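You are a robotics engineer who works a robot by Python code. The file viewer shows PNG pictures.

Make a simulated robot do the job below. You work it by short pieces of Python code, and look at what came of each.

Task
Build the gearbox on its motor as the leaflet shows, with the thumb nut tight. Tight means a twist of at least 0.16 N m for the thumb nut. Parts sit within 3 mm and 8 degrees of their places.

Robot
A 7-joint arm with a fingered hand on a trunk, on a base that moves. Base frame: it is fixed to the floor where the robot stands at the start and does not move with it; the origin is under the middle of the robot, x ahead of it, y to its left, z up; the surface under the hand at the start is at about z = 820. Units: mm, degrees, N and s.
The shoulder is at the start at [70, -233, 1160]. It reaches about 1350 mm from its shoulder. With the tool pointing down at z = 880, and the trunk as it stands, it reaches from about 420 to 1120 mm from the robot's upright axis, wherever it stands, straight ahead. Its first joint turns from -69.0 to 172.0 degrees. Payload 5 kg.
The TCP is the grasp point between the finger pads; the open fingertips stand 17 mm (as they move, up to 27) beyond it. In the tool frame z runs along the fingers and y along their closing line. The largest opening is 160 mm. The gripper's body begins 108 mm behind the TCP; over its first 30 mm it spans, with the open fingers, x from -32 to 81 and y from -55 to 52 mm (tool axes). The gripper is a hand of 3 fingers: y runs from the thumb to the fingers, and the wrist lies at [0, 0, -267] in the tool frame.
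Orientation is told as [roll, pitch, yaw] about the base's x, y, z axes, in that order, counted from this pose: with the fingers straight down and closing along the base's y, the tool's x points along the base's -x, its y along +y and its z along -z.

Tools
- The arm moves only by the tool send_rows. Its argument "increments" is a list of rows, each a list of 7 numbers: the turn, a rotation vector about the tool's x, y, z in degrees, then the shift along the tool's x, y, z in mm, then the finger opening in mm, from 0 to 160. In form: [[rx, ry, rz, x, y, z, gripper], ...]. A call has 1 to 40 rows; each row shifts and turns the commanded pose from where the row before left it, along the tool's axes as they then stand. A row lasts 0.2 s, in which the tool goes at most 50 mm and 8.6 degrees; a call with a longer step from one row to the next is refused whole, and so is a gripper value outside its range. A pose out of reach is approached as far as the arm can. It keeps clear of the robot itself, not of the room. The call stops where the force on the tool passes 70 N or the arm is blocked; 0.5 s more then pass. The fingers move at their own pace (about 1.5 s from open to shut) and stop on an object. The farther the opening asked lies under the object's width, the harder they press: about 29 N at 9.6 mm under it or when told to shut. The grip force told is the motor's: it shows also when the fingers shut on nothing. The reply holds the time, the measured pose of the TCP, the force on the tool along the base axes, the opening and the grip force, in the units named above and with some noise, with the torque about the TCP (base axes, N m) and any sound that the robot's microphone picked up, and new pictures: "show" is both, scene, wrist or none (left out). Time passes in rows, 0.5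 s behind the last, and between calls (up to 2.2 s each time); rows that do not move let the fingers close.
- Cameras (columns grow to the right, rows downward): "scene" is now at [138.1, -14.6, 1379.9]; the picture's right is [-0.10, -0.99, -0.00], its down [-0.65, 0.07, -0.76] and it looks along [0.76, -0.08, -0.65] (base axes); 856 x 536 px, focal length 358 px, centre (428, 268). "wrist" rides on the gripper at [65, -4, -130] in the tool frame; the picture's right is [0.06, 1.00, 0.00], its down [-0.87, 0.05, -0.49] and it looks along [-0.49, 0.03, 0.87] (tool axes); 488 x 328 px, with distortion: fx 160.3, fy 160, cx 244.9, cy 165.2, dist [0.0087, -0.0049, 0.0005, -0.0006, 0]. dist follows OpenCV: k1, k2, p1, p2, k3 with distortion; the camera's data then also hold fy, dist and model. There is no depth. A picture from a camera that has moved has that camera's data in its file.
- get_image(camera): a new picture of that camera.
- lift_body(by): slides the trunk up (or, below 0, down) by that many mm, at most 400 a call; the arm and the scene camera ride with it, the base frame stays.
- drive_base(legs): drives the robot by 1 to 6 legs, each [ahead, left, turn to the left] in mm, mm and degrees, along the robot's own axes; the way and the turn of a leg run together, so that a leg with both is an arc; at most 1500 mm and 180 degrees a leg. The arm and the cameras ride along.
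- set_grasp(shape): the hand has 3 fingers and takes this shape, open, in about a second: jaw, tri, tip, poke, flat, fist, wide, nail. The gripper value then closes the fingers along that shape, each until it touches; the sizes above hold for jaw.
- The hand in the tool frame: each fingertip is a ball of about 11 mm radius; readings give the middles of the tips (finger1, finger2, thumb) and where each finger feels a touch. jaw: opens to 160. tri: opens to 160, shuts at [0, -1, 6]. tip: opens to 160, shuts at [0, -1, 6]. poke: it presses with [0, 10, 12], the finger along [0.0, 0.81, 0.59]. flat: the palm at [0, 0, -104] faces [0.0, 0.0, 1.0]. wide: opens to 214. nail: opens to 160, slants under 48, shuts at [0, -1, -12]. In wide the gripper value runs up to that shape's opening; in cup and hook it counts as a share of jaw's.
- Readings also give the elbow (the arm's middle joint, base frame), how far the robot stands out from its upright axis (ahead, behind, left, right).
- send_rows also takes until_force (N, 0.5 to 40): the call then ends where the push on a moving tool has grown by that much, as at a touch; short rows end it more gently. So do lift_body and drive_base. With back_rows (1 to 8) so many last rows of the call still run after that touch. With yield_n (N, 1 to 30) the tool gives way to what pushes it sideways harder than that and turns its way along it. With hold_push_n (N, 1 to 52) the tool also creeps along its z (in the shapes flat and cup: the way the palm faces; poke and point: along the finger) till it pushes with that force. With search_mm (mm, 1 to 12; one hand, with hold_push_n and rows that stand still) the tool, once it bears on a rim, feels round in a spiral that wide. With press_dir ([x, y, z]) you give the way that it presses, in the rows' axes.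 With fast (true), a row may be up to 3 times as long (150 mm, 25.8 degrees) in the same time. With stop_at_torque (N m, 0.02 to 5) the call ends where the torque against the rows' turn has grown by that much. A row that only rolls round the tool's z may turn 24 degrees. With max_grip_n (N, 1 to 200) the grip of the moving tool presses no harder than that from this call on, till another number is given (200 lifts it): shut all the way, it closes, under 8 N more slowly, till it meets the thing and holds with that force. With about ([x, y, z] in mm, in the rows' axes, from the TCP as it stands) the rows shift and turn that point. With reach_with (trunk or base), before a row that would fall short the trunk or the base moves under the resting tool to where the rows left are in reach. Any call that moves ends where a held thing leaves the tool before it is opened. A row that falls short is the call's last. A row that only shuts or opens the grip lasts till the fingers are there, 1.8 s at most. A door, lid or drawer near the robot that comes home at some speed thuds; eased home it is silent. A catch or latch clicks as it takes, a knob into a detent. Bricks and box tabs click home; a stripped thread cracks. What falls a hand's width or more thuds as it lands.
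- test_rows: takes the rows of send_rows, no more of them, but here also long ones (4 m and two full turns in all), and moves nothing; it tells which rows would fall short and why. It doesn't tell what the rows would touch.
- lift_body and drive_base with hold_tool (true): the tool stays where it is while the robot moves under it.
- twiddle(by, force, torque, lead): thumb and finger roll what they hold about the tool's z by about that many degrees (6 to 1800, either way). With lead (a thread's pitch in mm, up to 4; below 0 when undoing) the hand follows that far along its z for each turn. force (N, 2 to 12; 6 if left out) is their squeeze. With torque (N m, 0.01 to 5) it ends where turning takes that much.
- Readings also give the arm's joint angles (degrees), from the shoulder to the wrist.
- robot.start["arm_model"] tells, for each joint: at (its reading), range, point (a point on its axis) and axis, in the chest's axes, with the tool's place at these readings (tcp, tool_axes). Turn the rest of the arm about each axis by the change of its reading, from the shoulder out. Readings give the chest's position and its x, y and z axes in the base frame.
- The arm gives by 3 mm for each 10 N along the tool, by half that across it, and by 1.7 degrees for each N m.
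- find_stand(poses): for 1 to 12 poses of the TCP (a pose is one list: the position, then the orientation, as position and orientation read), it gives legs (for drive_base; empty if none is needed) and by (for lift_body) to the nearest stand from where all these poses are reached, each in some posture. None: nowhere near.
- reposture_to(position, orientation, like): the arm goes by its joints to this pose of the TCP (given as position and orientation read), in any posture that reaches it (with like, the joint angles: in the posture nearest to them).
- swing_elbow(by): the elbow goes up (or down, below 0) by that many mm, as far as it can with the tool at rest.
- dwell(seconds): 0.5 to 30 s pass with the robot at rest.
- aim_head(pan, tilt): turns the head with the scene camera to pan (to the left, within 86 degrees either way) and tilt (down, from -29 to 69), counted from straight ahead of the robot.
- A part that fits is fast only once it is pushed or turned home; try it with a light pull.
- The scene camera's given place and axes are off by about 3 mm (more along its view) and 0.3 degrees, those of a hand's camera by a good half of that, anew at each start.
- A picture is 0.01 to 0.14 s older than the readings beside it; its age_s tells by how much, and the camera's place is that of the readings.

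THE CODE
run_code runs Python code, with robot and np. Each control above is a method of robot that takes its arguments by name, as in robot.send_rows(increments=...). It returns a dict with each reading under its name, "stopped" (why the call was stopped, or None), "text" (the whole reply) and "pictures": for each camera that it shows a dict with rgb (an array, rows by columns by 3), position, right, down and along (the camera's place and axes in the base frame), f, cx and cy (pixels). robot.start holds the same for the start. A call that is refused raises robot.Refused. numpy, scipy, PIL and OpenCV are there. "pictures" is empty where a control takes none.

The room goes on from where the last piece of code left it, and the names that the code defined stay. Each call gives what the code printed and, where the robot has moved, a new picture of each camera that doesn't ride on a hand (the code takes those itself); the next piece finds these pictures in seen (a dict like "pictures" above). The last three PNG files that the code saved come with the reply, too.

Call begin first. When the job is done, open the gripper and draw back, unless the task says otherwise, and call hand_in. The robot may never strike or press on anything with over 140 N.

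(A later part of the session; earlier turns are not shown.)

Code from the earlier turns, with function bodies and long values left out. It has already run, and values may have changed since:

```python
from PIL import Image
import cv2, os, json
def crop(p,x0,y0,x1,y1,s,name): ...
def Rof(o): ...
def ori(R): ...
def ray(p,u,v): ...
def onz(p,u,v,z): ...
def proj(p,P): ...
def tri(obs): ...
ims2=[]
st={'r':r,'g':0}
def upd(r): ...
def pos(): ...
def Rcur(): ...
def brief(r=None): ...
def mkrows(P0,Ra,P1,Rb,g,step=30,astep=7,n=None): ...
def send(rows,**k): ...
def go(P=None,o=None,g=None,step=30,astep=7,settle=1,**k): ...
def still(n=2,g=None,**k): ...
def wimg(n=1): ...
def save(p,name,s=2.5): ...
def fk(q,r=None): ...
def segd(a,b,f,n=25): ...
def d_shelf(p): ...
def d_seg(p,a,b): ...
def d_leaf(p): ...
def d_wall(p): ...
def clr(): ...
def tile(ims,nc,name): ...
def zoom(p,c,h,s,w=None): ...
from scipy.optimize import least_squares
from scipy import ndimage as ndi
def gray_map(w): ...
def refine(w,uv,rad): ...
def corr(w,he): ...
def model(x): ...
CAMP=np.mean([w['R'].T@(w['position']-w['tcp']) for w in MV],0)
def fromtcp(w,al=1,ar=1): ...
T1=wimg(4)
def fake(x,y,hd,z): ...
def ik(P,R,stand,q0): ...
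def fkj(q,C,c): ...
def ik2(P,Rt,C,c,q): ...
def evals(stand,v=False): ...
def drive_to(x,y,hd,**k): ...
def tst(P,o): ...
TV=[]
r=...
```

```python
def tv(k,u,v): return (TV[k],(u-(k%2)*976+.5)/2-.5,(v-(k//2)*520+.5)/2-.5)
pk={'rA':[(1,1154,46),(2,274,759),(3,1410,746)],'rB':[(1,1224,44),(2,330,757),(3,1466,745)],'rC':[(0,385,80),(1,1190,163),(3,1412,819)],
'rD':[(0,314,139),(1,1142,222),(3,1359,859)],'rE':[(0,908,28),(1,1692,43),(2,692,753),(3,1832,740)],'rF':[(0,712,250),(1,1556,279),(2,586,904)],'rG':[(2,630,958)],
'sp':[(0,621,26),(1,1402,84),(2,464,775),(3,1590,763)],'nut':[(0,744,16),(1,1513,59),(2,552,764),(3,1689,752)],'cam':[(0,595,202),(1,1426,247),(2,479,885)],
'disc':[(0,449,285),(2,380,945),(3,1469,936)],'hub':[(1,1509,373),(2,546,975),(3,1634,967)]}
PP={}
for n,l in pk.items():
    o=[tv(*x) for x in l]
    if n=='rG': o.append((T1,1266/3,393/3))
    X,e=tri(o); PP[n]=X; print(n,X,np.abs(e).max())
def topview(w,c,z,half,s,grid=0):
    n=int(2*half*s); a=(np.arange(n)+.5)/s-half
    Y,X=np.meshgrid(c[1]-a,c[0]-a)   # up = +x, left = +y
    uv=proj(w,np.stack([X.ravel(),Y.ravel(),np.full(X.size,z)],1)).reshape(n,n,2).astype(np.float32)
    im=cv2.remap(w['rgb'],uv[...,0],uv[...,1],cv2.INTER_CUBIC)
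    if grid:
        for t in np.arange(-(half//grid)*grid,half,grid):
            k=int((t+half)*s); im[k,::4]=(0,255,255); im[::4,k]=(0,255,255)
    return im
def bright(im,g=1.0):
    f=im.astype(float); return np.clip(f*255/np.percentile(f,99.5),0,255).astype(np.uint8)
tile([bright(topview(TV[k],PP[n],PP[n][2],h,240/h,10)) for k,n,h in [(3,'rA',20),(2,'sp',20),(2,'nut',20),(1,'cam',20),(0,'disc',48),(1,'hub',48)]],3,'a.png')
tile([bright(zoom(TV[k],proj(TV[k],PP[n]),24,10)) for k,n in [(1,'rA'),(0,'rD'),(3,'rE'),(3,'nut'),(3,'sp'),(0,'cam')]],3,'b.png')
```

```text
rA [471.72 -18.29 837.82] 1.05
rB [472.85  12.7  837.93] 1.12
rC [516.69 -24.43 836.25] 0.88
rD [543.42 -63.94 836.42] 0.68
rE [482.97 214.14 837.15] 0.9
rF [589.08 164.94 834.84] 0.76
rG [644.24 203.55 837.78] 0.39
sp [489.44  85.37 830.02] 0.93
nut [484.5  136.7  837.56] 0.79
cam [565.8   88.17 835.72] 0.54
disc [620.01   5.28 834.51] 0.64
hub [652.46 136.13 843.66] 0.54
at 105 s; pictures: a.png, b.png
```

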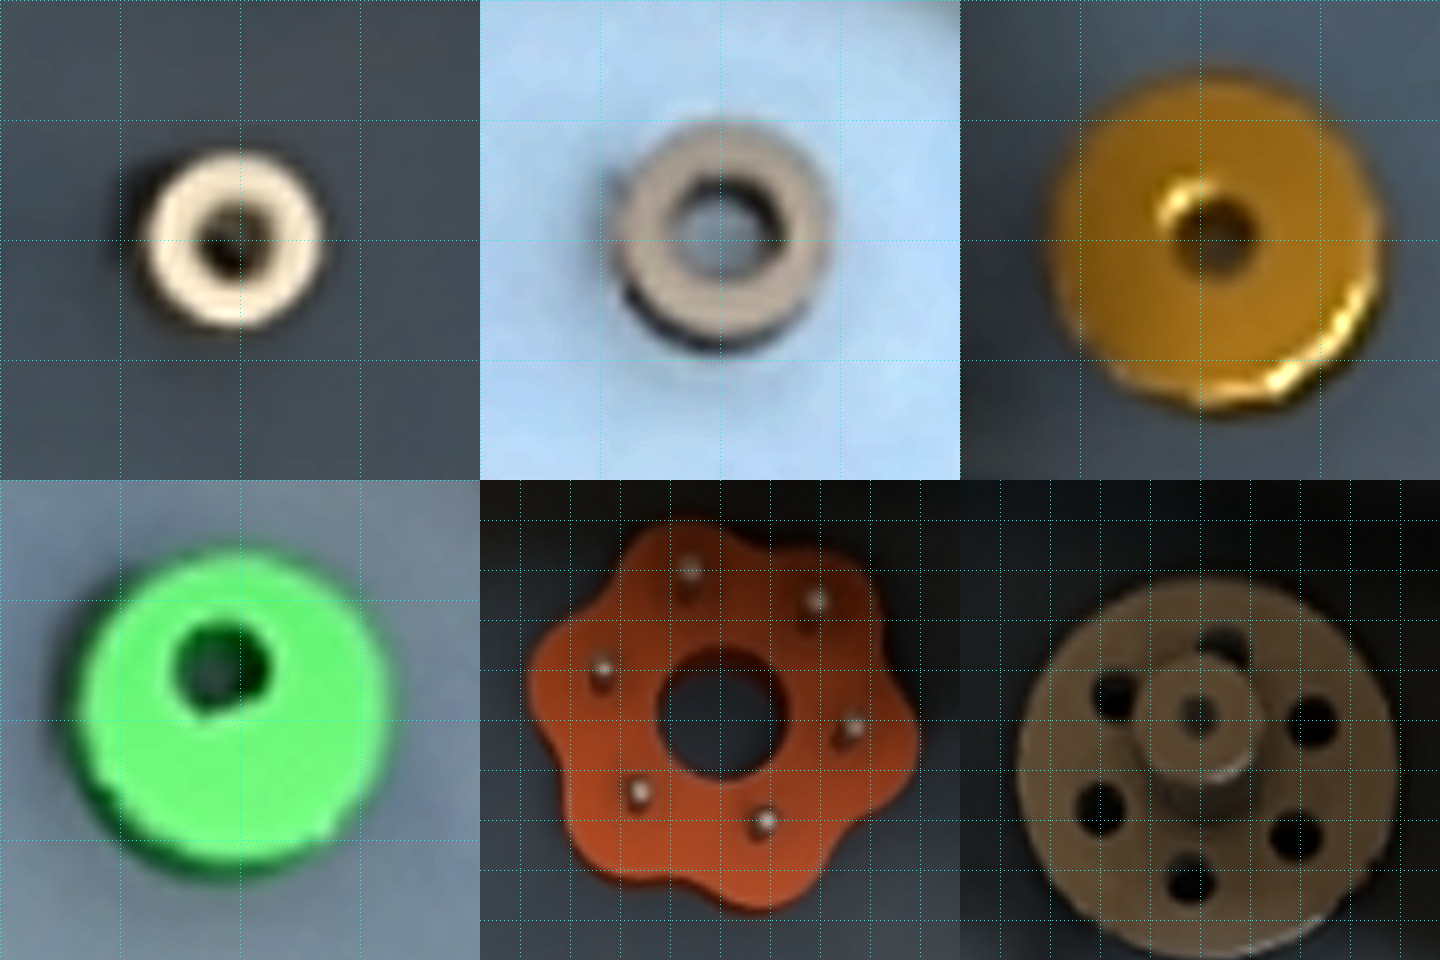

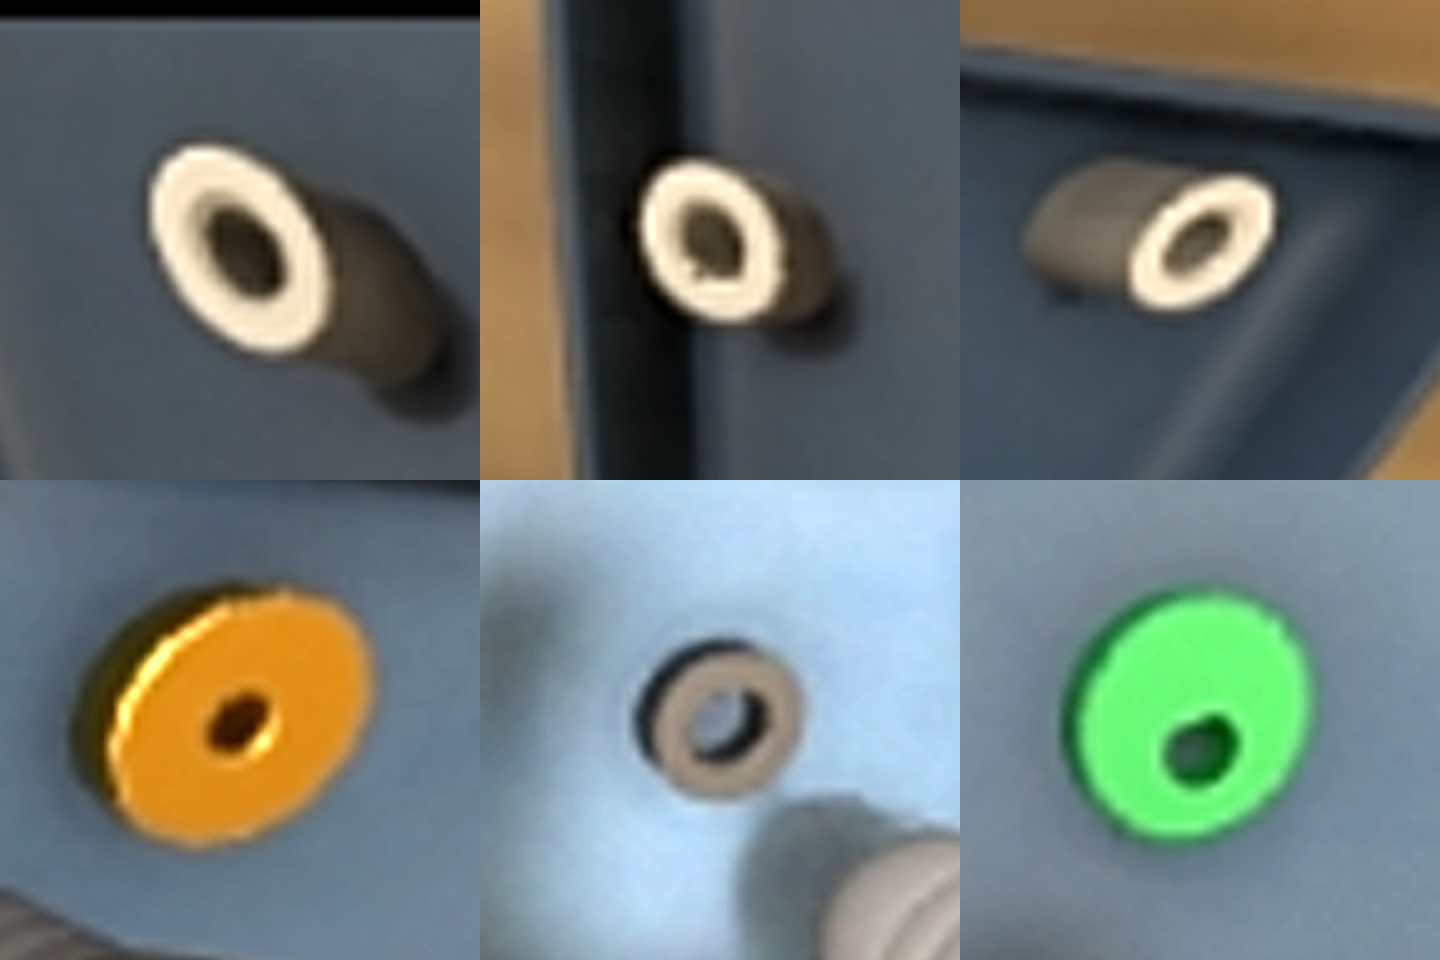

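```python
tile([bright(cv2.resize(np.clip((im[125:190,35:135]/255.)**.55*255,0,255).astype(np.uint8),None,fx=6,fy=6,interpolation=cv2.INTER_CUBIC)) for im in ims2],3,'a.png')
go([530,45,870],[0,0,-7],g=26,settle=3); brief()
def dz(d,n,g=None,**k):
    v=Rcur().T@np.array([0,0,d/n]); return send([[0,0,0,*map(float,v),float(st['g'] if g is None else g)]]*n,**k)
dz(-20,4); brief()
r=dz(-16,16,until_force=2); brief(); r=still(3); brief()
Wt=wimg(3); Image.fromarray(bright(zoom(Wt,(245,150),50,6,90))).save('b.png')
dz(10,2); brief()
```

```text
positi=[529.8, 46.1, 871.0] | orient=[-0.1, -0.1, -7.1] | contac=[0.5, -0.5, 0.4] | mean f=[0.11, 0.36, 0.14] | torque=[0.03, 0.02, 0.0] | openin=53.7 | grippe=0.1 | finger=[[15.0, 32.6, 6.7], [-15.4, 32.6, 7.5], [0.7, -45.4, 4.9]] | elbow=[385.6, -335.7, 1374.5] ['stops so far: 1']
positi=[528.5, 48.1, 850.6] | orient=[-0.1, 0.0, -7.1] | contac=[0.4, -0.2, -0.4] | torque=[0.02, -0.02, -0.02] | openin=26.4 | grippe=0.0 | finger=[[16.0, 23.3, 6.4], [-15.6, 21.6, 5.8], [-0.5, -25.3, 5.8]] | elbow=[394.6, -334.0, 1360.1] ['stops so far: 1']
positi=[528.6, 46.6, 842.9] | orient=[-0.2, -0.2, -7.3] | contac=[-0.9, 0.9, 1.1] | torque=[-0.1, 0.02, -0.03] | openin=26.0 | grippe=0.1 | finger=[[16.0, 23.3, 6.4], [-15.6, 21.6, 5.8], [-0.5, -25.3, 5.8]] | elbow=[396.0, -331.7, 1354.6] | stoppe=stopped in row 10: the force on the tool changed by as much as was asked; the commanded pose now lies on the row's line, as far along as the tool got ['touch: [-, -, [2.2, -28.6, 18.7]]', 'stops so far: 1', "stopped in row 10: the force on the tool changed by as much as was asked; the commanded pose now lies on the row's line, as far along as the tool got"]
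positi=[528.6, 46.5, 842.9] | orient=[-0.2, -0.2, -7.3] | contac=[-0.5, 1.1, 1.9] | mean f=[-0.06, 0.02, 2.1] | torque=[-0.07, -0.01, -0.02] | openin=26.2 | grippe=0.0 | finger=[[16.0, 23.3, 6.4], [-15.6, 21.6, 5.8], [-0.5, -25.3, 5.8]] | elbow=[396.0, -331.7, 1354.6] ['touch: [-, -, [2.1, -27.9, 18.5]]', 'stops so far: 1']
positi=[528.3, 46.6, 852.6] | orient=[-0.1, -0.3, -7.2] | contac=[0.1, 0.3, 0.6] | torque=[0.01, -0.02, -0.01] | openin=26.6 | grippe=0.1 | finger=[[16.0, 23.3, 6.4], [-15.6, 21.6, 5.8], [-0.5, -25.3, 5.8]] | elbow=[393.2, -331.4, 1364.9] ['stops so far: 1']
at 112 s; pictures: scene, a.png, b.png
```

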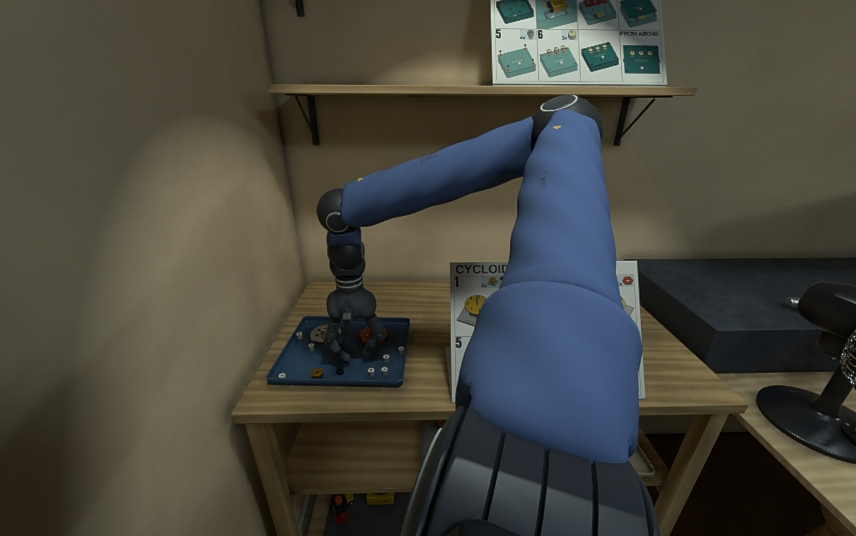

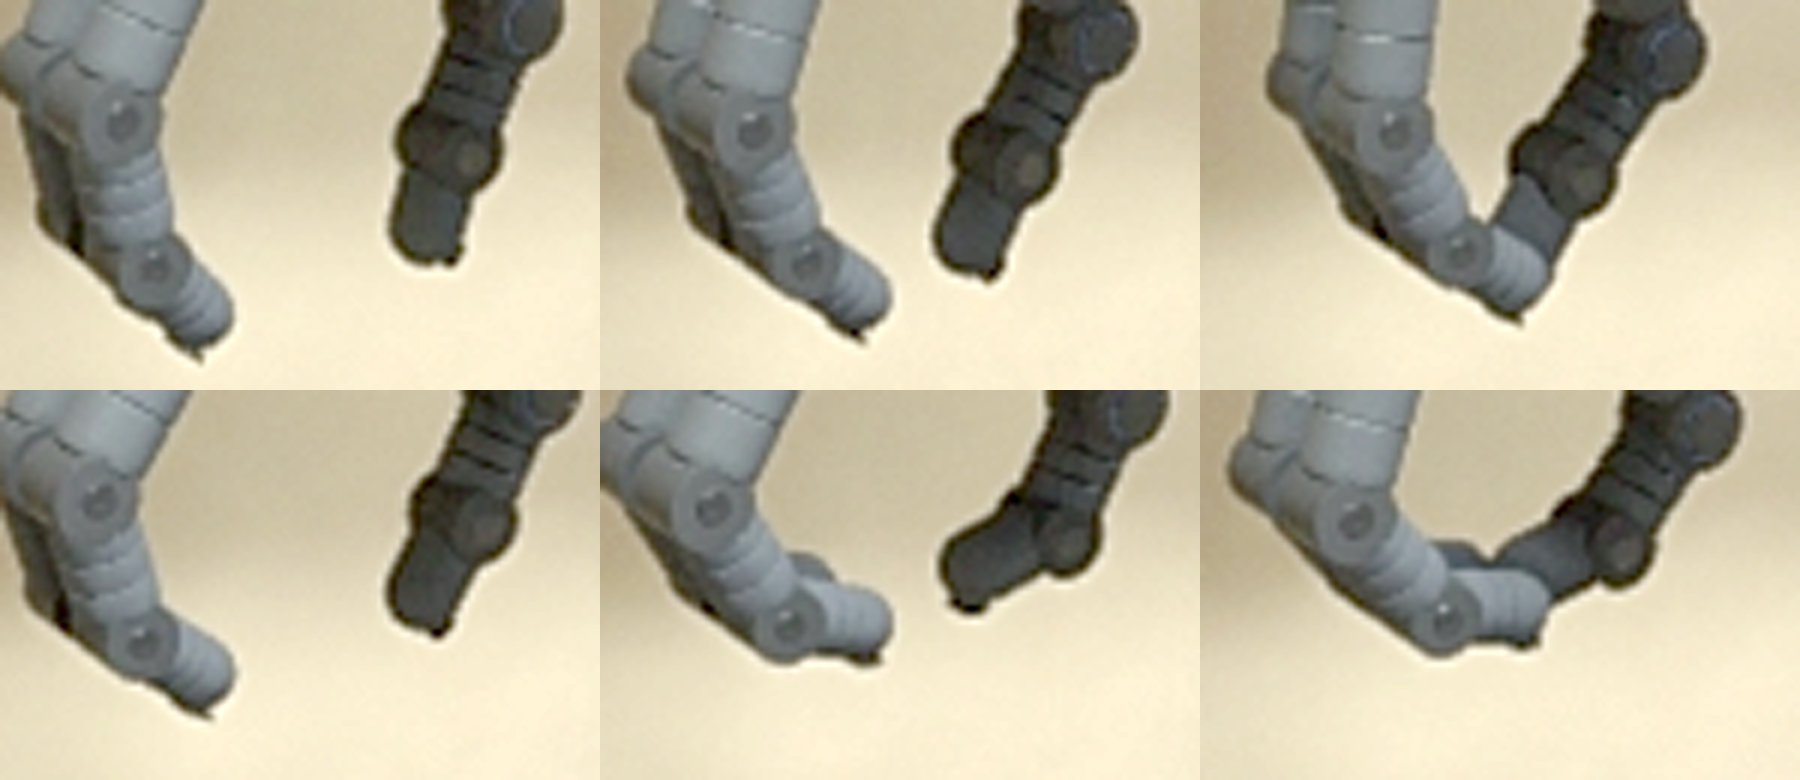

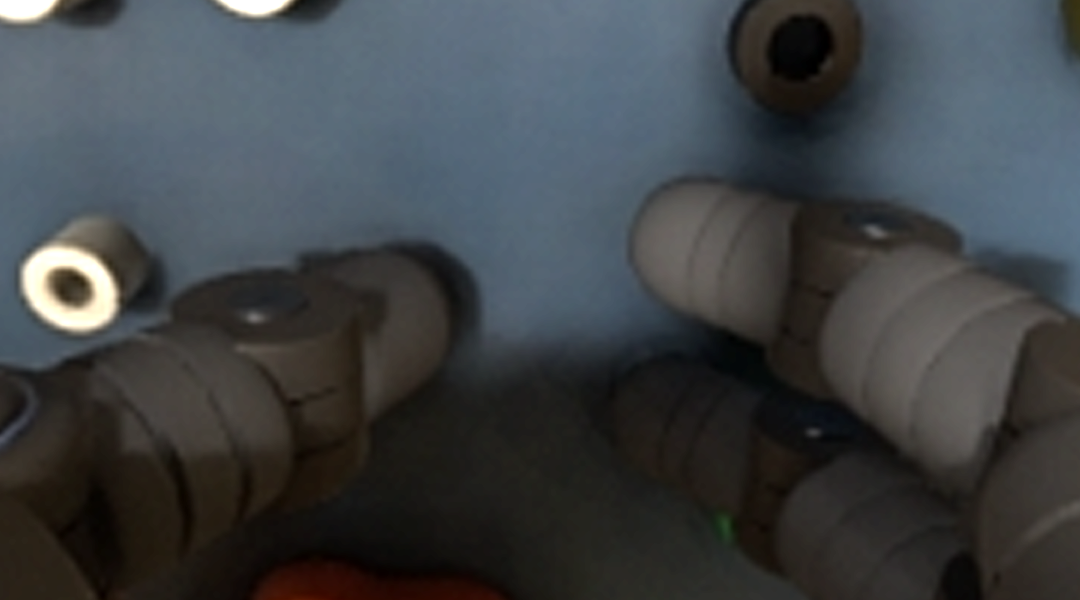

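```python
dz(25,2)
upd(robot.set_grasp(shape='jaw')); r=still(6,g=24); brief()
go([529,46,852],[0,0,-7],settle=3); brief()
r=dz(-16,16,until_force=2); brief(); r=still(3); brief()
Wt=wimg(3); a=bright(zoom(Wt,(245,150),50,6,90))
dz(10,2); r=still(4,g=5); brief(); Wt=wimg(3); b=bright(zoom(Wt,(245,150),50,6,90))
tile([a,b],1,'a.png')
```

```text
positi=[528.9, 46.5, 877.8] | orient=[-0.1, -0.3, -7.2] | contac=[-0.4, 0.5, 0.9] | mean f=[-0.05, 0.06, 0.1] | torque=[0.0, 0.02, 0.03] | openin=26.0 | grippe=0.1 | finger=[[14.3, 22.2, 6.0], [-15.3, 23.1, 5.2], [0.2, -24.1, 4.2]] | elbow=[382.5, -339.2, 1378.0] ['stops so far: 1']
positi=[529.1, 46.4, 851.2] | orient=[0.0, 0.4, -6.7] | contac=[-0.4, 0.7, 0.0] | mean f=[-0.08, -0.09, -0.52] | torque=[0.01, -0.01, 0.0] | openin=26.0 | grippe=0.1 | finger=[[14.3, 22.2, 6.0], [-15.3, 23.1, 5.2], [0.2, -24.1, 4.2]] | elbow=[389.6, -336.4, 1359.2] ['stops so far: 1']
positi=[530.7, 44.5, 842.4] | orient=[0.0, 0.4, -6.7] | contac=[0.2, 0.9, -0.7] | torque=[-0.01, 0.0, -0.01] | openin=21.9 | grippe=6.9 | finger=[[14.3, 17.8, 5.5], [-15.3, 19.7, 4.8], [0.4, -19.1, 2.6]] | elbow=[395.3, -334.8, 1356.3] | stoppe=stopped in row 12: the force on the tool changed by as much as was asked; the commanded pose now lies on the row's line, as far along as the tool got ['stops so far: 1', "stopped in row 12: the force on the tool changed by as much as was asked; the commanded pose now lies on the row's line, as far along as the tool got"]
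positi=[530.7, 44.5, 842.7] | orient=[0.0, 0.4, -6.7] | contac=[1.0, 1.7, 0.5] | mean f=[-0.03, -0.24, 0.02] | torque=[-0.01, 0.02, 0.01] | openin=24.4 | grippe=0.0 | finger=[[15.1, 22.0, 6.3], [-14.9, 21.9, 6.2], [0.0, -22.6, 4.5]] | elbow=[395.3, -334.8, 1356.3] ['stops so far: 1']
positi=[530.7, 45.5, 852.7] | orient=[0.0, 0.4, -6.7] | contac=[-0.4, -0.1, -0.5] | mean f=[0.14, -0.1, -0.07] | torque=[0.0, 0.0, 0.0] | openin=4.7 | grippe=0.1 | finger=[[15.1, 13.6, 6.6], [-14.8, 13.5, 7.3], [-0.5, -13.8, 5.1]] | elbow=[392.3, -333.8, 1360.9] ['stops so far: 1']
at 125 s; pictures: scene, a.png
```

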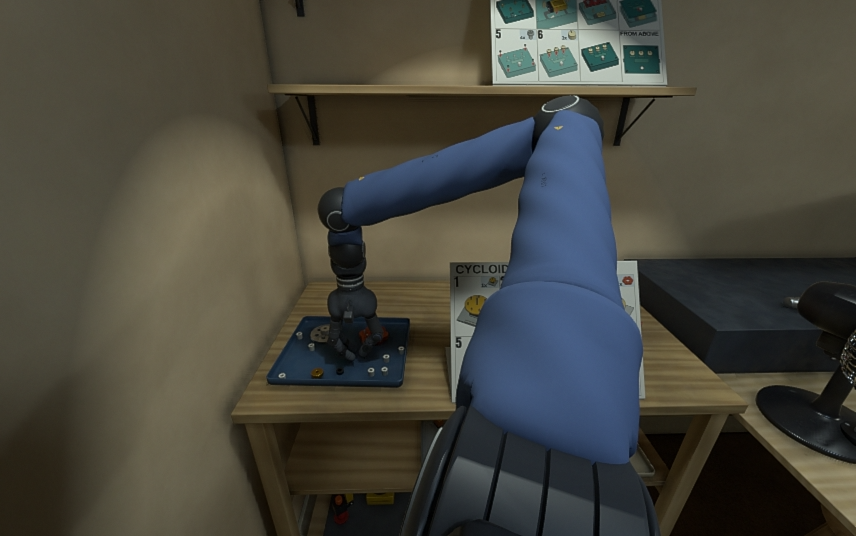

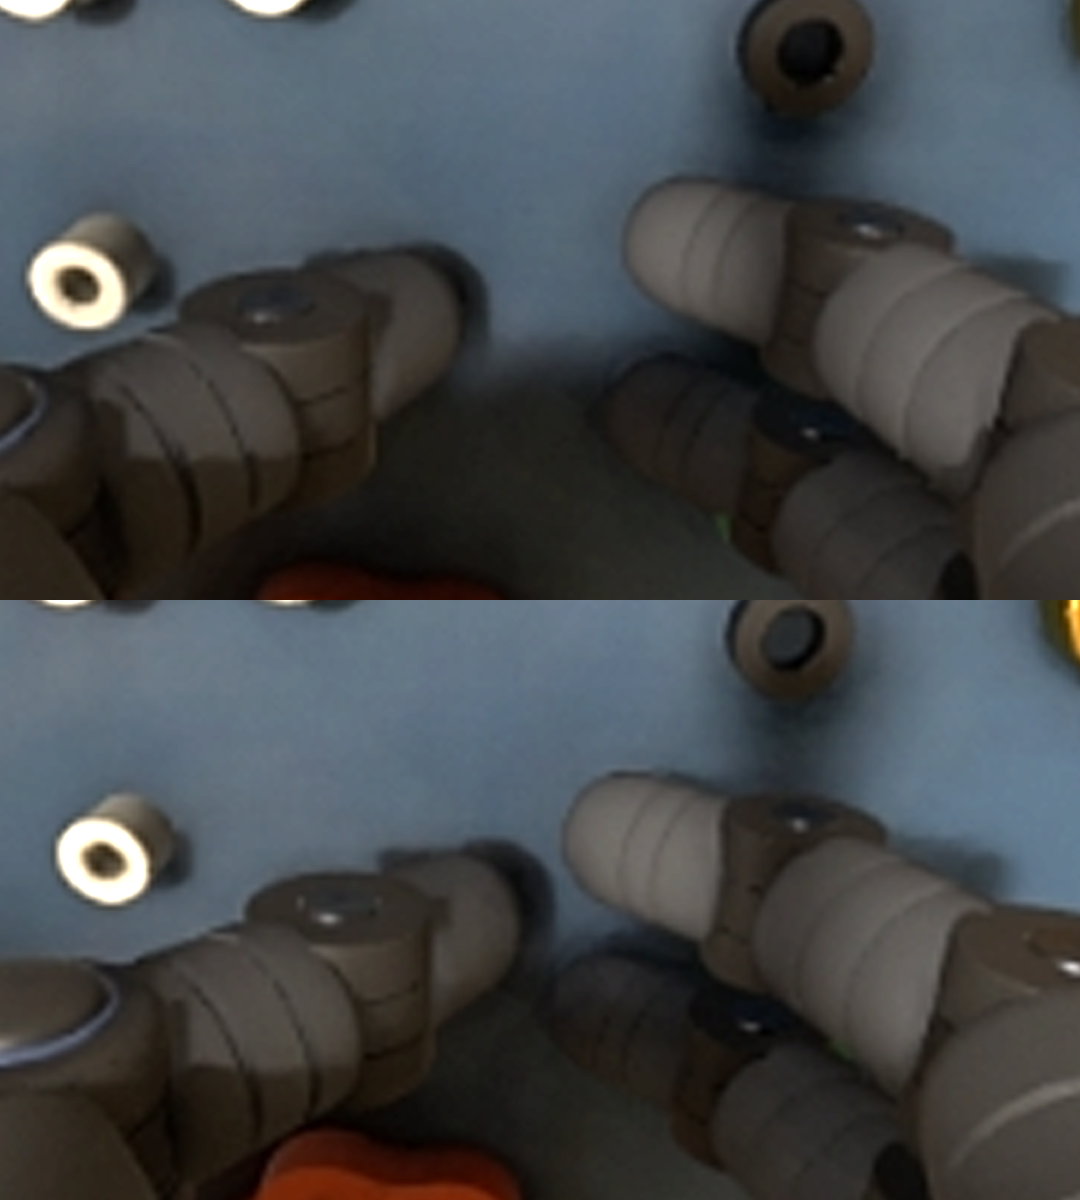

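```python
def samp(img,w,P):
    uv=proj(w,P.reshape(-1,3)); return ndi.map_coordinates(img,[uv[:,1],uv[:,0]],order=3,mode='nearest').reshape(P.shape[:-1])
def lum(w): return w['f32'].mean(2)
def fit_circle(w,c,z,r,img=None,pol=1,win=2.5,fixr=False,arc=None,it=4,n=72,pts=False):
    # pol=1: inside brighter than outside
    img=lum(w) if img is None else img; c=np.array(c[:2],float)
    th=np.linspace(0,2*np.pi,n,endpoint=False) if arc is None else np.radians(np.linspace(*arc,n))
    d=np.stack([np.cos(th),np.sin(th)],1)
    for k in range(it):
        rr=r+np.arange(-win,win+.01,.1)
        P=np.concatenate([c+d[:,None,:]*rr[None,:,None],np.full((n,len(rr),1),z)],2)
        v=samp(img,w,P); g=-pol*ndi.gaussian_filter1d(v,3,axis=1,order=1,mode='nearest') if pol else np.abs(ndi.gaussian_filter1d(v,3,axis=1,order=1,mode='nearest'))
        j=g.argmax(1); gm=g.max(1); ok=(j>0)&(j<len(rr)-1)&(gm>0.3*np.percentile(gm,75))
        E=(c+d*rr[j][:,None])[ok]
        s=least_squares(lambda x:np.linalg.norm(E-x[:2],axis=1)-(r if fixr else x[2]),[*c,r],loss='cauchy',f_scale=.25)
        c=s.x[:2]; r=r if fixr else s.x[2]; win=max(1.5,win*.75)
    q=np.median(np.abs(s.fun))
    return (np.array([*c,z]),r,q,ok.mean())+((E,) if pts else ())
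def ring_find(w,c,z,ro=7,ri=3,half=7):
    img=np.log(lum(w)+3); th=np.linspace(0,2*np.pi,24,endpoint=False); d=np.stack([np.cos(th),np.sin(th)],1)
    a=np.arange(-half,half+.1,.5); G=np.stack(np.meshgrid(a,a),-1).reshape(-1,2)+np.array(c[:2])
    def S(r):
        P=np.concatenate([G[:,None,:]+d[None]*r,np.full((len(G),24,1),z)],2); uv=proj(w,P.reshape(-1,3))
        return ndi.map_coordinates(img,[uv[:,1],uv[:,0]],order=1,mode='nearest').reshape(len(G),24)
    m=S((ro+ri)/2+.3); sc=np.clip(m-S(ro+1.5),-.4,.4).mean(1)+np.clip(m-S(ri-1.5),-.4,.4).mean(1)
    return np.array([*G[sc.argmax()],z])
def find_roller(w,c,z=838,half=7):
    c=ring_find(w,c,z,half=half); o=fit_circle(w,c,z,7,win=1.8); i=fit_circle(w,o[0],z,3,pol=-1,win=1.5)
    return o,i
def circ(c,r,n=60):
    t=np.linspace(0,2*np.pi,n); return np.stack([c[0]+r*np.cos(t),c[1]+r*np.sin(t),np.full(n,c[2])],1)
def show(w,c,h,s,curves=[],ww=None,gam=.7):
    uv=proj(w,c) if len(c)==3 else np.array(c); ww=ww or h; im=zoom(w,uv,h,s,ww)
    im=np.clip((im/max(1,np.percentile(im,99.7)))**gam*255,0,255).astype(np.uint8)
    for cv in curves:
        for q in np.atleast_2d(proj(w,cv)): cv2.circle(im,(int(round((q[0]-uv[0]+ww)*s)),int(round((q[1]-uv[1]+h)*s))),1,(255,0,0),-1)
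    return im
def camtcp(w):  # TCP as the camera's place gives it
    return w['position']-w['R']@CAMP
def intool(w,P): return w['R'].T@(np.array(P)-camtcp(w))
dz(20,2,g=28)
c=PP['rC'].copy(); R=Rof([0,0,-20])
go([*(c-R@[0,4,0])[:2],866],R,g=28,settle=3); brief(); clr()
w=wimg(4); o,i=find_roller(w,c); print(o,i,intool(w,o[0]))
ims=[show(w,o[0],30,8,[circ(o[0],o[1],30),circ(o[0]-[0,0,14],7,30)])]
for k,n in [(1,'rA'),(3,'rE')]:
    o2,i2=find_roller(TV[k],PP[n]); print(o2,i2); ims.append(show(TV[k],o2[0],24,10,[circ(o2[0],o2[1],30),circ(o2[0]-[0,0,14],7,30)]))
tile(ims,3,'a.png')
```

```text
positi=[515.3, -29.4, 864.3] | orient=[0.2, 0.1, -19.8] | contac=[-0.2, 0.4, 0.5] | mean f=[-0.17, -0.07, -0.67] | torque=[-0.02, 0.01, 0.01] | openin=27.2 | grippe=0.1 | finger=[[14.6, 24.8, 6.0], [-14.5, 24.4, 7.4], [-0.4, -25.8, 4.9]] | elbow=[345.3, -389.4, 1400.3] ['stops so far: 1']
clear(axis) shelf 308/311 leaf 195/141 wall 314/314 q [20.6, 117.7, -38.3, 119.9, -63.8, 14.7, 101.0]
(array([517.  , -24.67, 838.  ]), np.float64(7.0189317175467), np.float64(0.0993253958186524), np.float64(1.0)) (array([516.55, -24.53, 838.  ]), np.float64(3.2585330938423835), np.float64(0.0841831340343493), np.float64(1.0)) [-0.45  4.3  27.56]
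(array([472.43, -18.5 , 838.  ]), np.float64(6.963852541042282), np.float64(0.0973010528224032), np.float64(1.0)) (array([472.67, -18.09, 838.  ]), np.float64(3.167906153613859), np.float64(0.006052760996174467), np.float64(1.0))
(array([483.16, 213.55, 838.  ]), np.float64(6.972283003562912), np.float64(0.09156349567135136), np.float64(1.0)) (array([483.19, 212.99, 838.  ]), np.float64(3.298936909918778), np.float64(0.1056037746018923), np.float64(1.0))
at 127 s; pictures: scene, a.png
```

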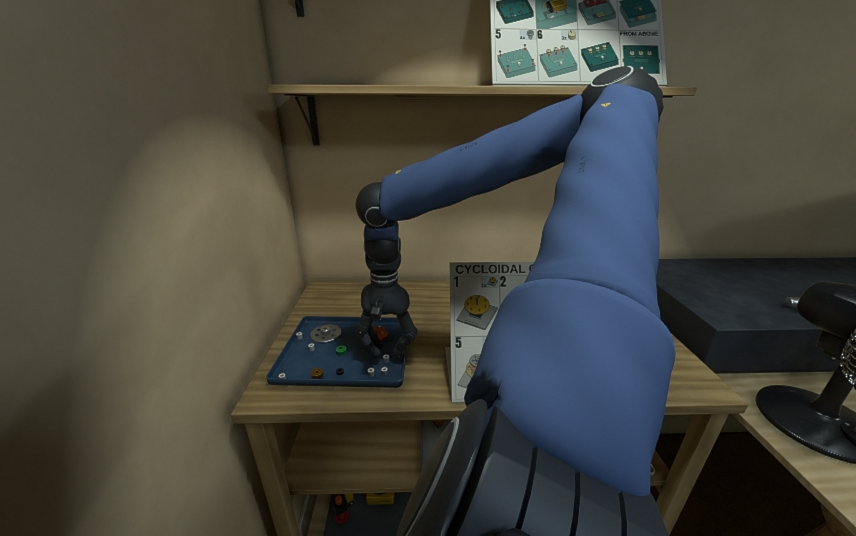

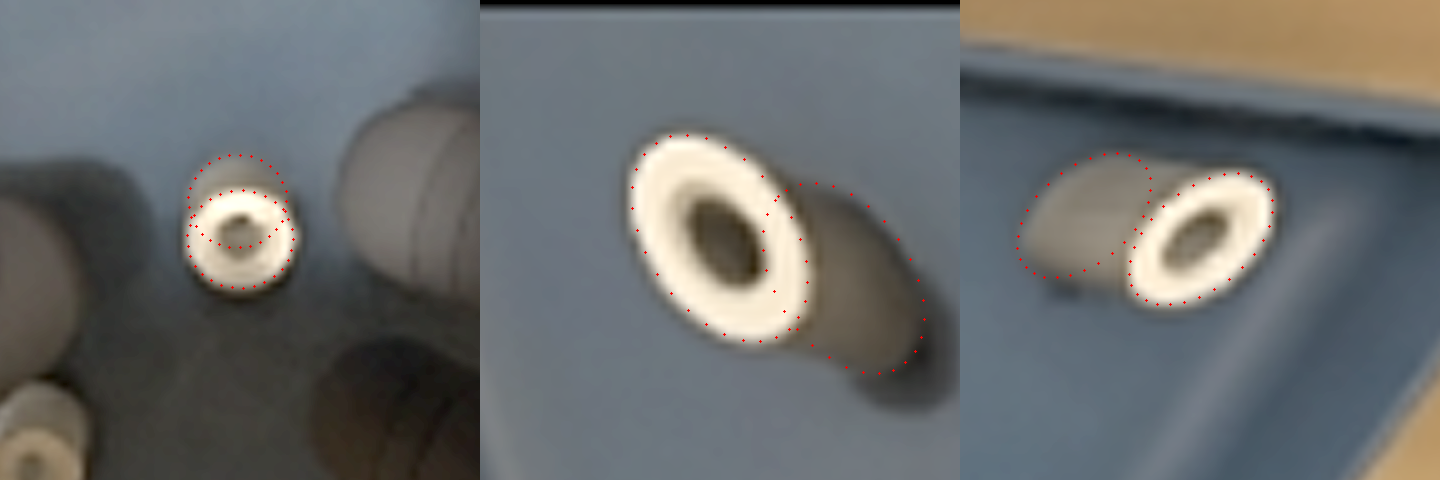

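```python
def mv(d,n=1,g=None,settle=0,**k):
    v=Rcur().T@np.array(d,float)/n; g=float(st['g'] if g is None else g)
    return send([[0,0,0,*map(float,v),g]]*n+[[0,0,0,0,0,0,g]]*settle,**k)
mv([0,0,-17],3); r=mv([0,0,-8],10,until_force=1.5); brief()
w=wimg(3); o,i=find_roller(w,o[0],half=3); print(o,intool(w,o[0])); a=show(w,(245,155),36,7,[circ(o[0],o[1],30)],ww=50)
r=still(2,g=0,max_grip_n=8); r=still(2); brief()
w=wimg(3); o,i=find_roller(w,o[0],half=4); print(o,intool(w,o[0])); b=show(w,(245,155),36,7,[circ(o[0],o[1],30),circ(o[0]-[0,0,14],7,30)],ww=50); Hh=intool(w,o[0])
r=mv([0,0,24],4,settle=2); brief()
w=wimg(3); c=camtcp(w)+w['R']@Hh; o,i=find_roller(w,c,z=c[2],half=4); print(o,intool(w,o[0])); c_=show(w,(245,155),36,7,[circ(o[0],o[1],30),circ(o[0]-[0,0,14],7,30)],ww=50)
tile([a,b,c_],2,'a.png')
```

```text
positi=[514.6, -29.8, 843.4] | orient=[0.2, 0.2, -19.6] | contac=[0.8, 1.6, -0.1] | torque=[0.0, -0.01, -0.02] | openin=27.6 | grippe=0.1 | finger=[[14.6, 24.8, 6.0], [-14.5, 24.4, 7.4], [-0.5, -25.0, 5.0]] | elbow=[350.1, -386.1, 1387.4] | stoppe=stopped in row 9: the force on the tool changed by as much as was asked; the commanded pose now lies on the row's line, as far along as the tool got ['touch: [-, -, [-1.8, -39.5, 0.9]]', 'stops so far: 1', "stopped in row 9: the force on the tool changed by as much as was asked; the commanded pose now lies on the row's line, as far along as the tool got"]
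(array([518.76, -24.46, 838.  ]), np.float64(7.08929768188704), np.float64(0.08244418838263501), np.float64(1.0)) [-1.27  4.48  5.44]
positi=[514.8, -29.6, 843.0] | orient=[0.3, 0.2, -19.6] | contac=[0.9, 0.5, 0.0] | mean f=[-0.08, -0.46, 0.09] | torque=[0.0, 0.0, 0.04] | openin=0.8 | grippe=8.3 | finger=[[15.2, 8.4, 5.0], [-15.0, 6.5, 5.9], [-0.3, -11.0, 3.9]] | elbow=[350.1, -386.1, 1387.4] ['touch: [[6.4, 4.7, 4.9], [-6.7, 4.6, 5.3], [0.0, -1.9, 4.0]]', 'stops so far: 1']
(array([519.  , -23.87, 838.  ]), np.float64(5.8538076242253565), np.float64(0.4149638932187987), np.float64(0.6944444444444444)) [-1.24  4.75  5.06]
positi=[514.8, -29.9, 866.0] | orient=[0.3, 0.2, -19.6] | contac=[0.0, -0.5, -0.1] | mean f=[0.34, 0.36, -0.25] | torque=[0.0, 0.01, -0.01] | openin=0.0 | grippe=8.3 | finger=[[15.3, 5.3, 5.1], [-15.1, 3.8, 4.9], [-0.2, -7.6, 3.4]] | elbow=[346.5, -390.7, 1398.0] ['stops so far: 1']
(array([515.15, -21.16, 861.7 ]), np.float64(7.370853154204299), np.float64(0.09885979386533128), np.float64(0.4166666666666667)) [1.77 6.78 5.08]
at 134 s; pictures: scene, a.png
```

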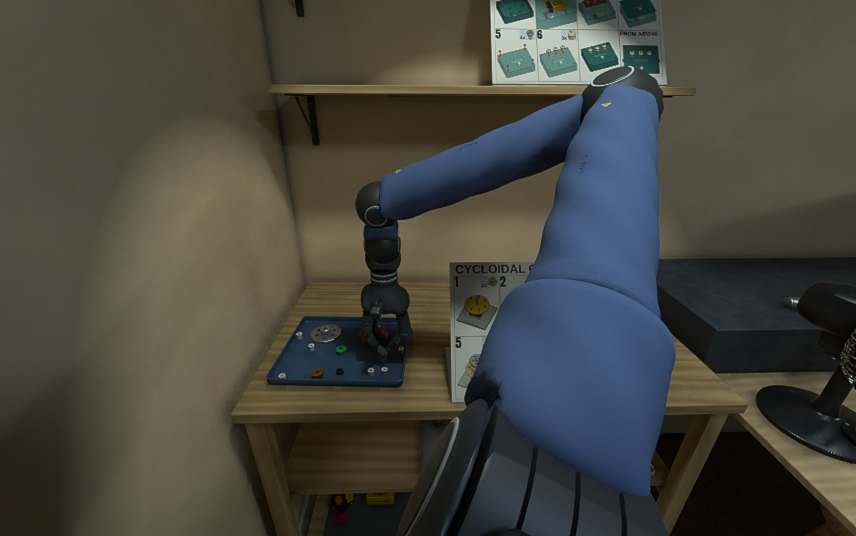

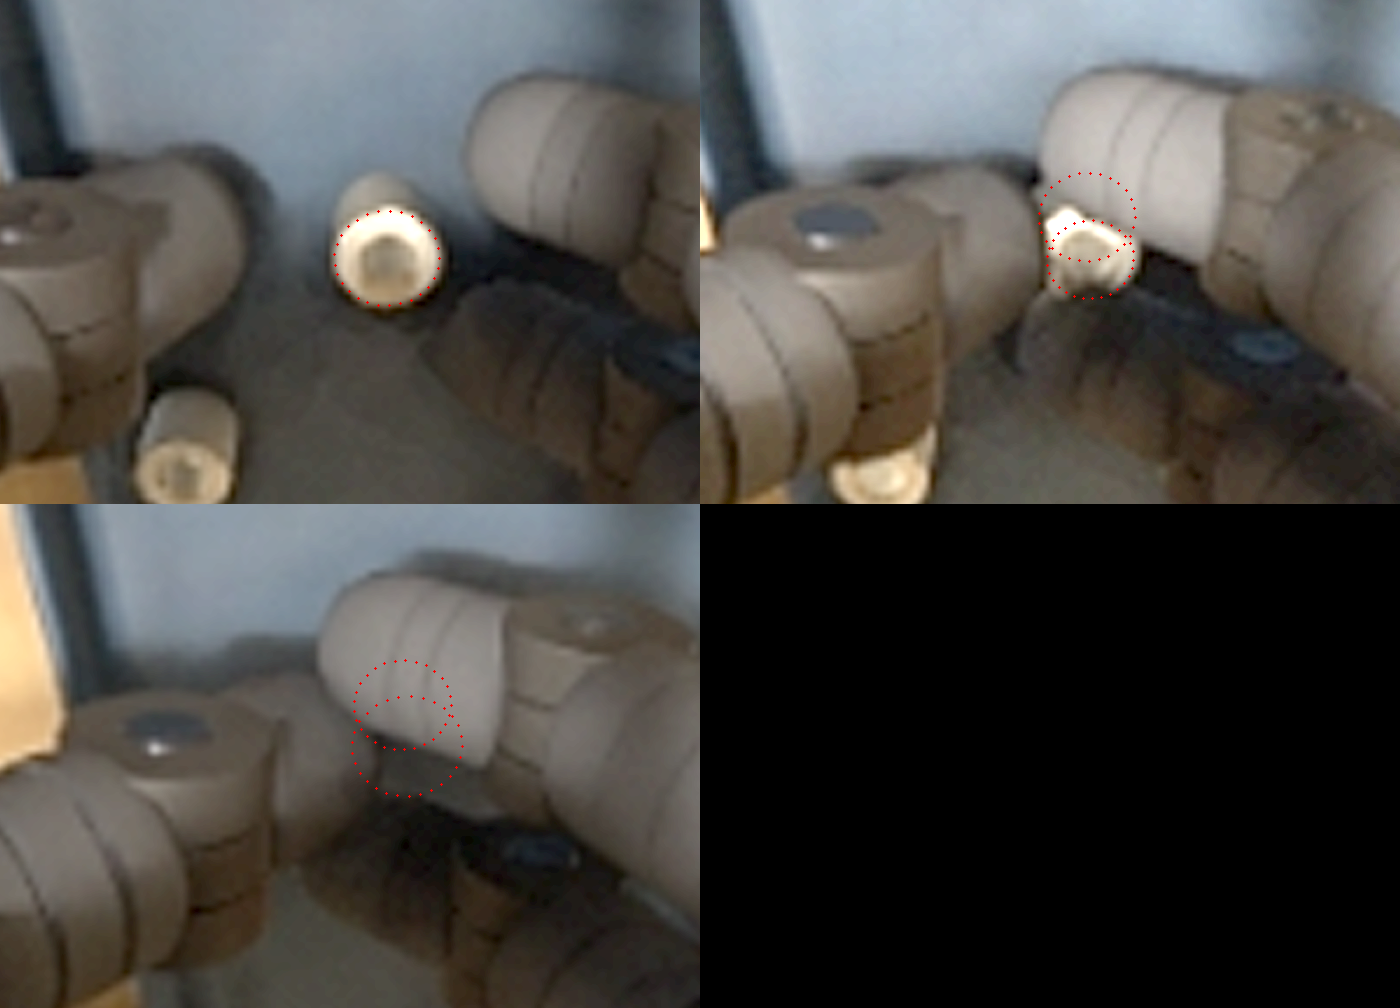

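```python
mv([0,0,10],2); r=still(5,g=50); brief()
w=wimg(3); o,i=find_roller(w,PP['rC']); print(o,intool(w,o[0]))
Image.fromarray(show(w,(245,125),80,5,[circ(o[0],o[1],30),circ(o[0]-[0,0,14],7,30)],ww=130)).save('a.png')
```

```text
positi=[515.7, -28.3, 876.0] | orient=[0.3, 0.2, -19.6] | contac=[0.1, 1.0, 0.6] | mean f=[0.17, 0.01, 0.2] | torque=[0.03, 0.02, 0.03] | openin=49.8 | grippe=0.0 | finger=[[15.5, 35.2, 5.5], [-15.8, 35.5, 7.5], [-0.1, -36.8, 5.1]] | elbow=[339.1, -391.3, 1404.4] ['stops so far: 1']
(array([516.6 , -20.46, 838.  ]), np.float64(7.012966450195), np.float64(0.0966911013098195), np.float64(1.0)) [ 0.54  7.52 39.08]
at 137 s; pictures: scene, a.png
```

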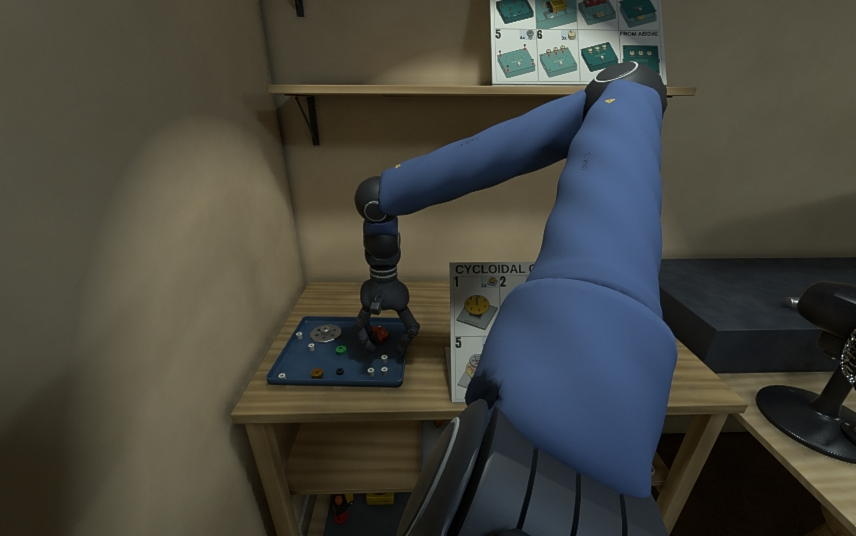

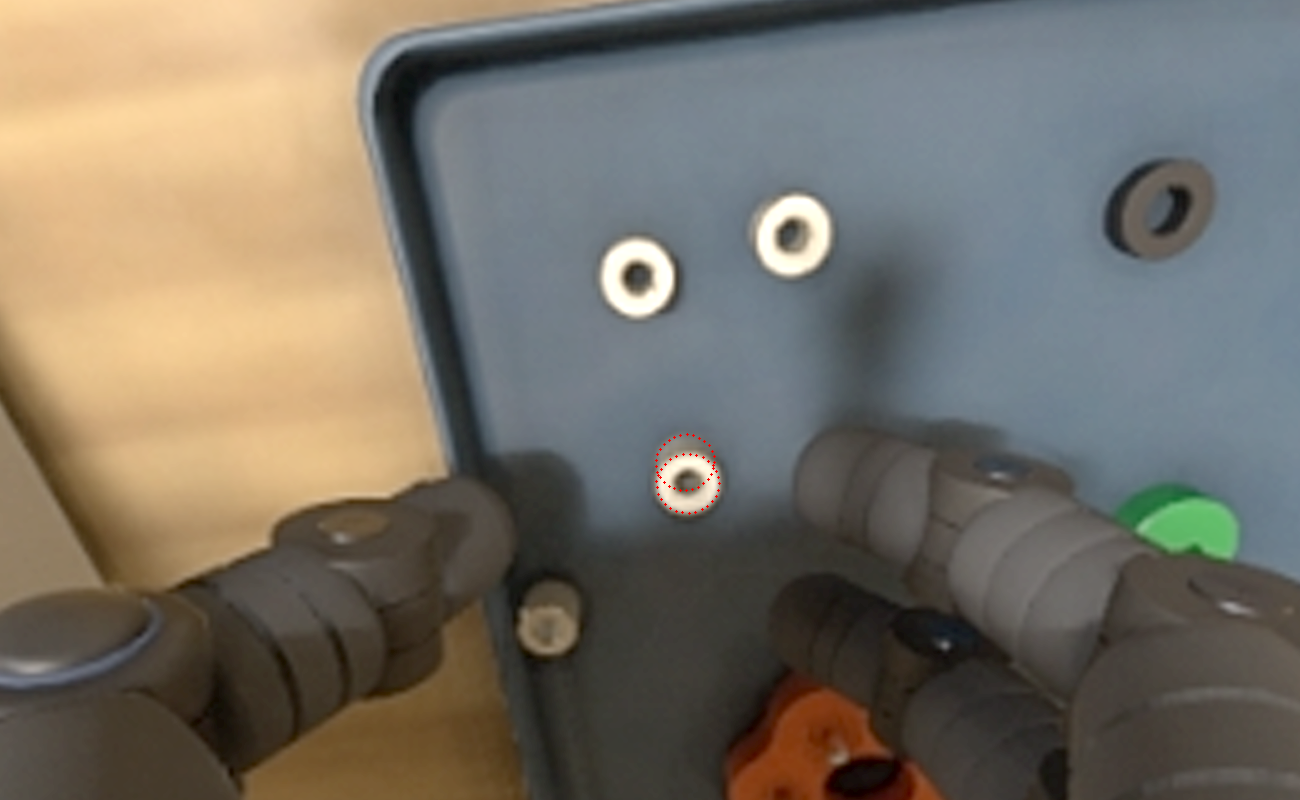

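```python
c=o[0].copy(); R=Rof([0,0,-25])
go([*(c-R@[-0.5,4,0])[:2],864],R,g=17,settle=4)
w=wimg(3); o,i=find_roller(w,c); t=intool(w,o[0]); print(t)
d=w['R']@np.array([t[0]+.8,t[1]-4,0]); mv([d[0],d[1],-16],3); r=mv([0,0,-8],10,until_force=2); brief()
r=still(4,hold_push_n=5); brief()
def hv(w,curves=[]): return show(w,(245,155),36,7,curves,ww=50)
a=hv(wimg(2))
r=still(2,g=0,max_grip_n=3,hold_push_n=5); brief()
r=still(4,hold_push_n=5); brief()
b=hv(wimg(2))
r=mv([0,0,6],3,settle=3); brief()
c_=hv(wimg(2))
tile([a,b,c_],2,'a.png')
```

```text
[-1.27  4.79 27.85]
positi=[514.4, -23.1, 843.2] | orient=[-0.3, -0.3, -25.5] | contac=[0.6, 0.0, -0.2] | torque=[0.02, -0.03, 0.01] | openin=17.4 | grippe=0.1 | finger=[[15.2, 19.6, 5.7], [-15.5, 18.8, 5.8], [-0.5, -21.1, 5.3]] | elbow=[353.8, -386.1, 1380.6] | stoppe=stopped in row 10: the force on the tool changed by as much as was asked; the commanded pose now lies on the row's line, as far along as the tool got ['stops so far: 1', "stopped in row 10: the force on the tool changed by as much as was asked; the commanded pose now lies on the row's line, as far along as the tool got"]
positi=[514.7, -23.3, 842.9] | orient=[-0.3, -0.3, -25.5] | contac=[-1.1, -0.6, 4.9] | mean f=[-0.71, 0.14, 4.06] | torque=[-0.06, 0.06, 0.0] | openin=18.0 | grippe=0.1 | finger=[[15.2, 19.6, 5.7], [-15.5, 18.8, 5.8], [-0.5, -21.1, 5.3]] | elbow=[359.5, -384.5, 1380.8] ['touch: [[18.3, 17.2, 18.2], [-11.2, 17.0, 18.3], [4.2, -22.7, 19.2]]', 'stops so far: 1']
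positi=[514.3, -24.7, 842.5] | orient=[-0.4, -0.4, -25.5] | contac=[-0.4, -1.1, 6.8] | mean f=[-0.05, -0.9, 5.84] | torque=[-0.1, 0.05, 0.01] | openin=0.0 | grippe=0.1 | finger=[[15.1, 11.9, 5.9], [-15.3, 10.0, 7.4], [-0.5, -12.7, 5.7]] | elbow=[359.5, -384.5, 1380.8] ['touch: [[9.0, 8.5, 9.5], [-8.6, 6.6, 12.8], [4.3, -12.9, 15.8]]', 'stops so far: 1']
positi=[514.2, -25.0, 842.6] | orient=[-0.4, -0.4, -25.5] | contac=[-0.8, -1.7, 4.4] | mean f=[-0.43, -1.33, 5.08] | torque=[-0.06, 0.05, 0.01] | openin=0.0 | grippe=3.2 | finger=[[15.1, 9.6, 6.4], [-14.1, 9.0, 7.1], [-0.3, -12.3, 4.9]] | elbow=[359.5, -384.5, 1380.8] ['touch: [[6.0, 7.8, 6.9], [-6.5, 6.3, 8.1], [3.6, -9.2, 13.7]]', 'stops so far: 1']
positi=[514.5, -23.6, 847.0] | orient=[-0.3, -0.4, -25.4] | contac=[1.0, -0.1, 0.2] | mean f=[0.13, 0.0, -0.2] | torque=[-0.01, 0.0, 0.0] | openin=0.0 | grippe=2.6 | finger=[[15.1, 9.6, 6.4], [-14.1, 9.0, 7.1], [-0.3, -12.3, 4.9]] | elbow=[356.7, -384.3, 1382.5] ['touch: [[6.0, 8.0, 5.6], [-6.9, 6.5, 6.7], [0.0, -2.5, 5.1]]', 'stops so far: 1']
at 147 s; pictures: scene, a.png
```

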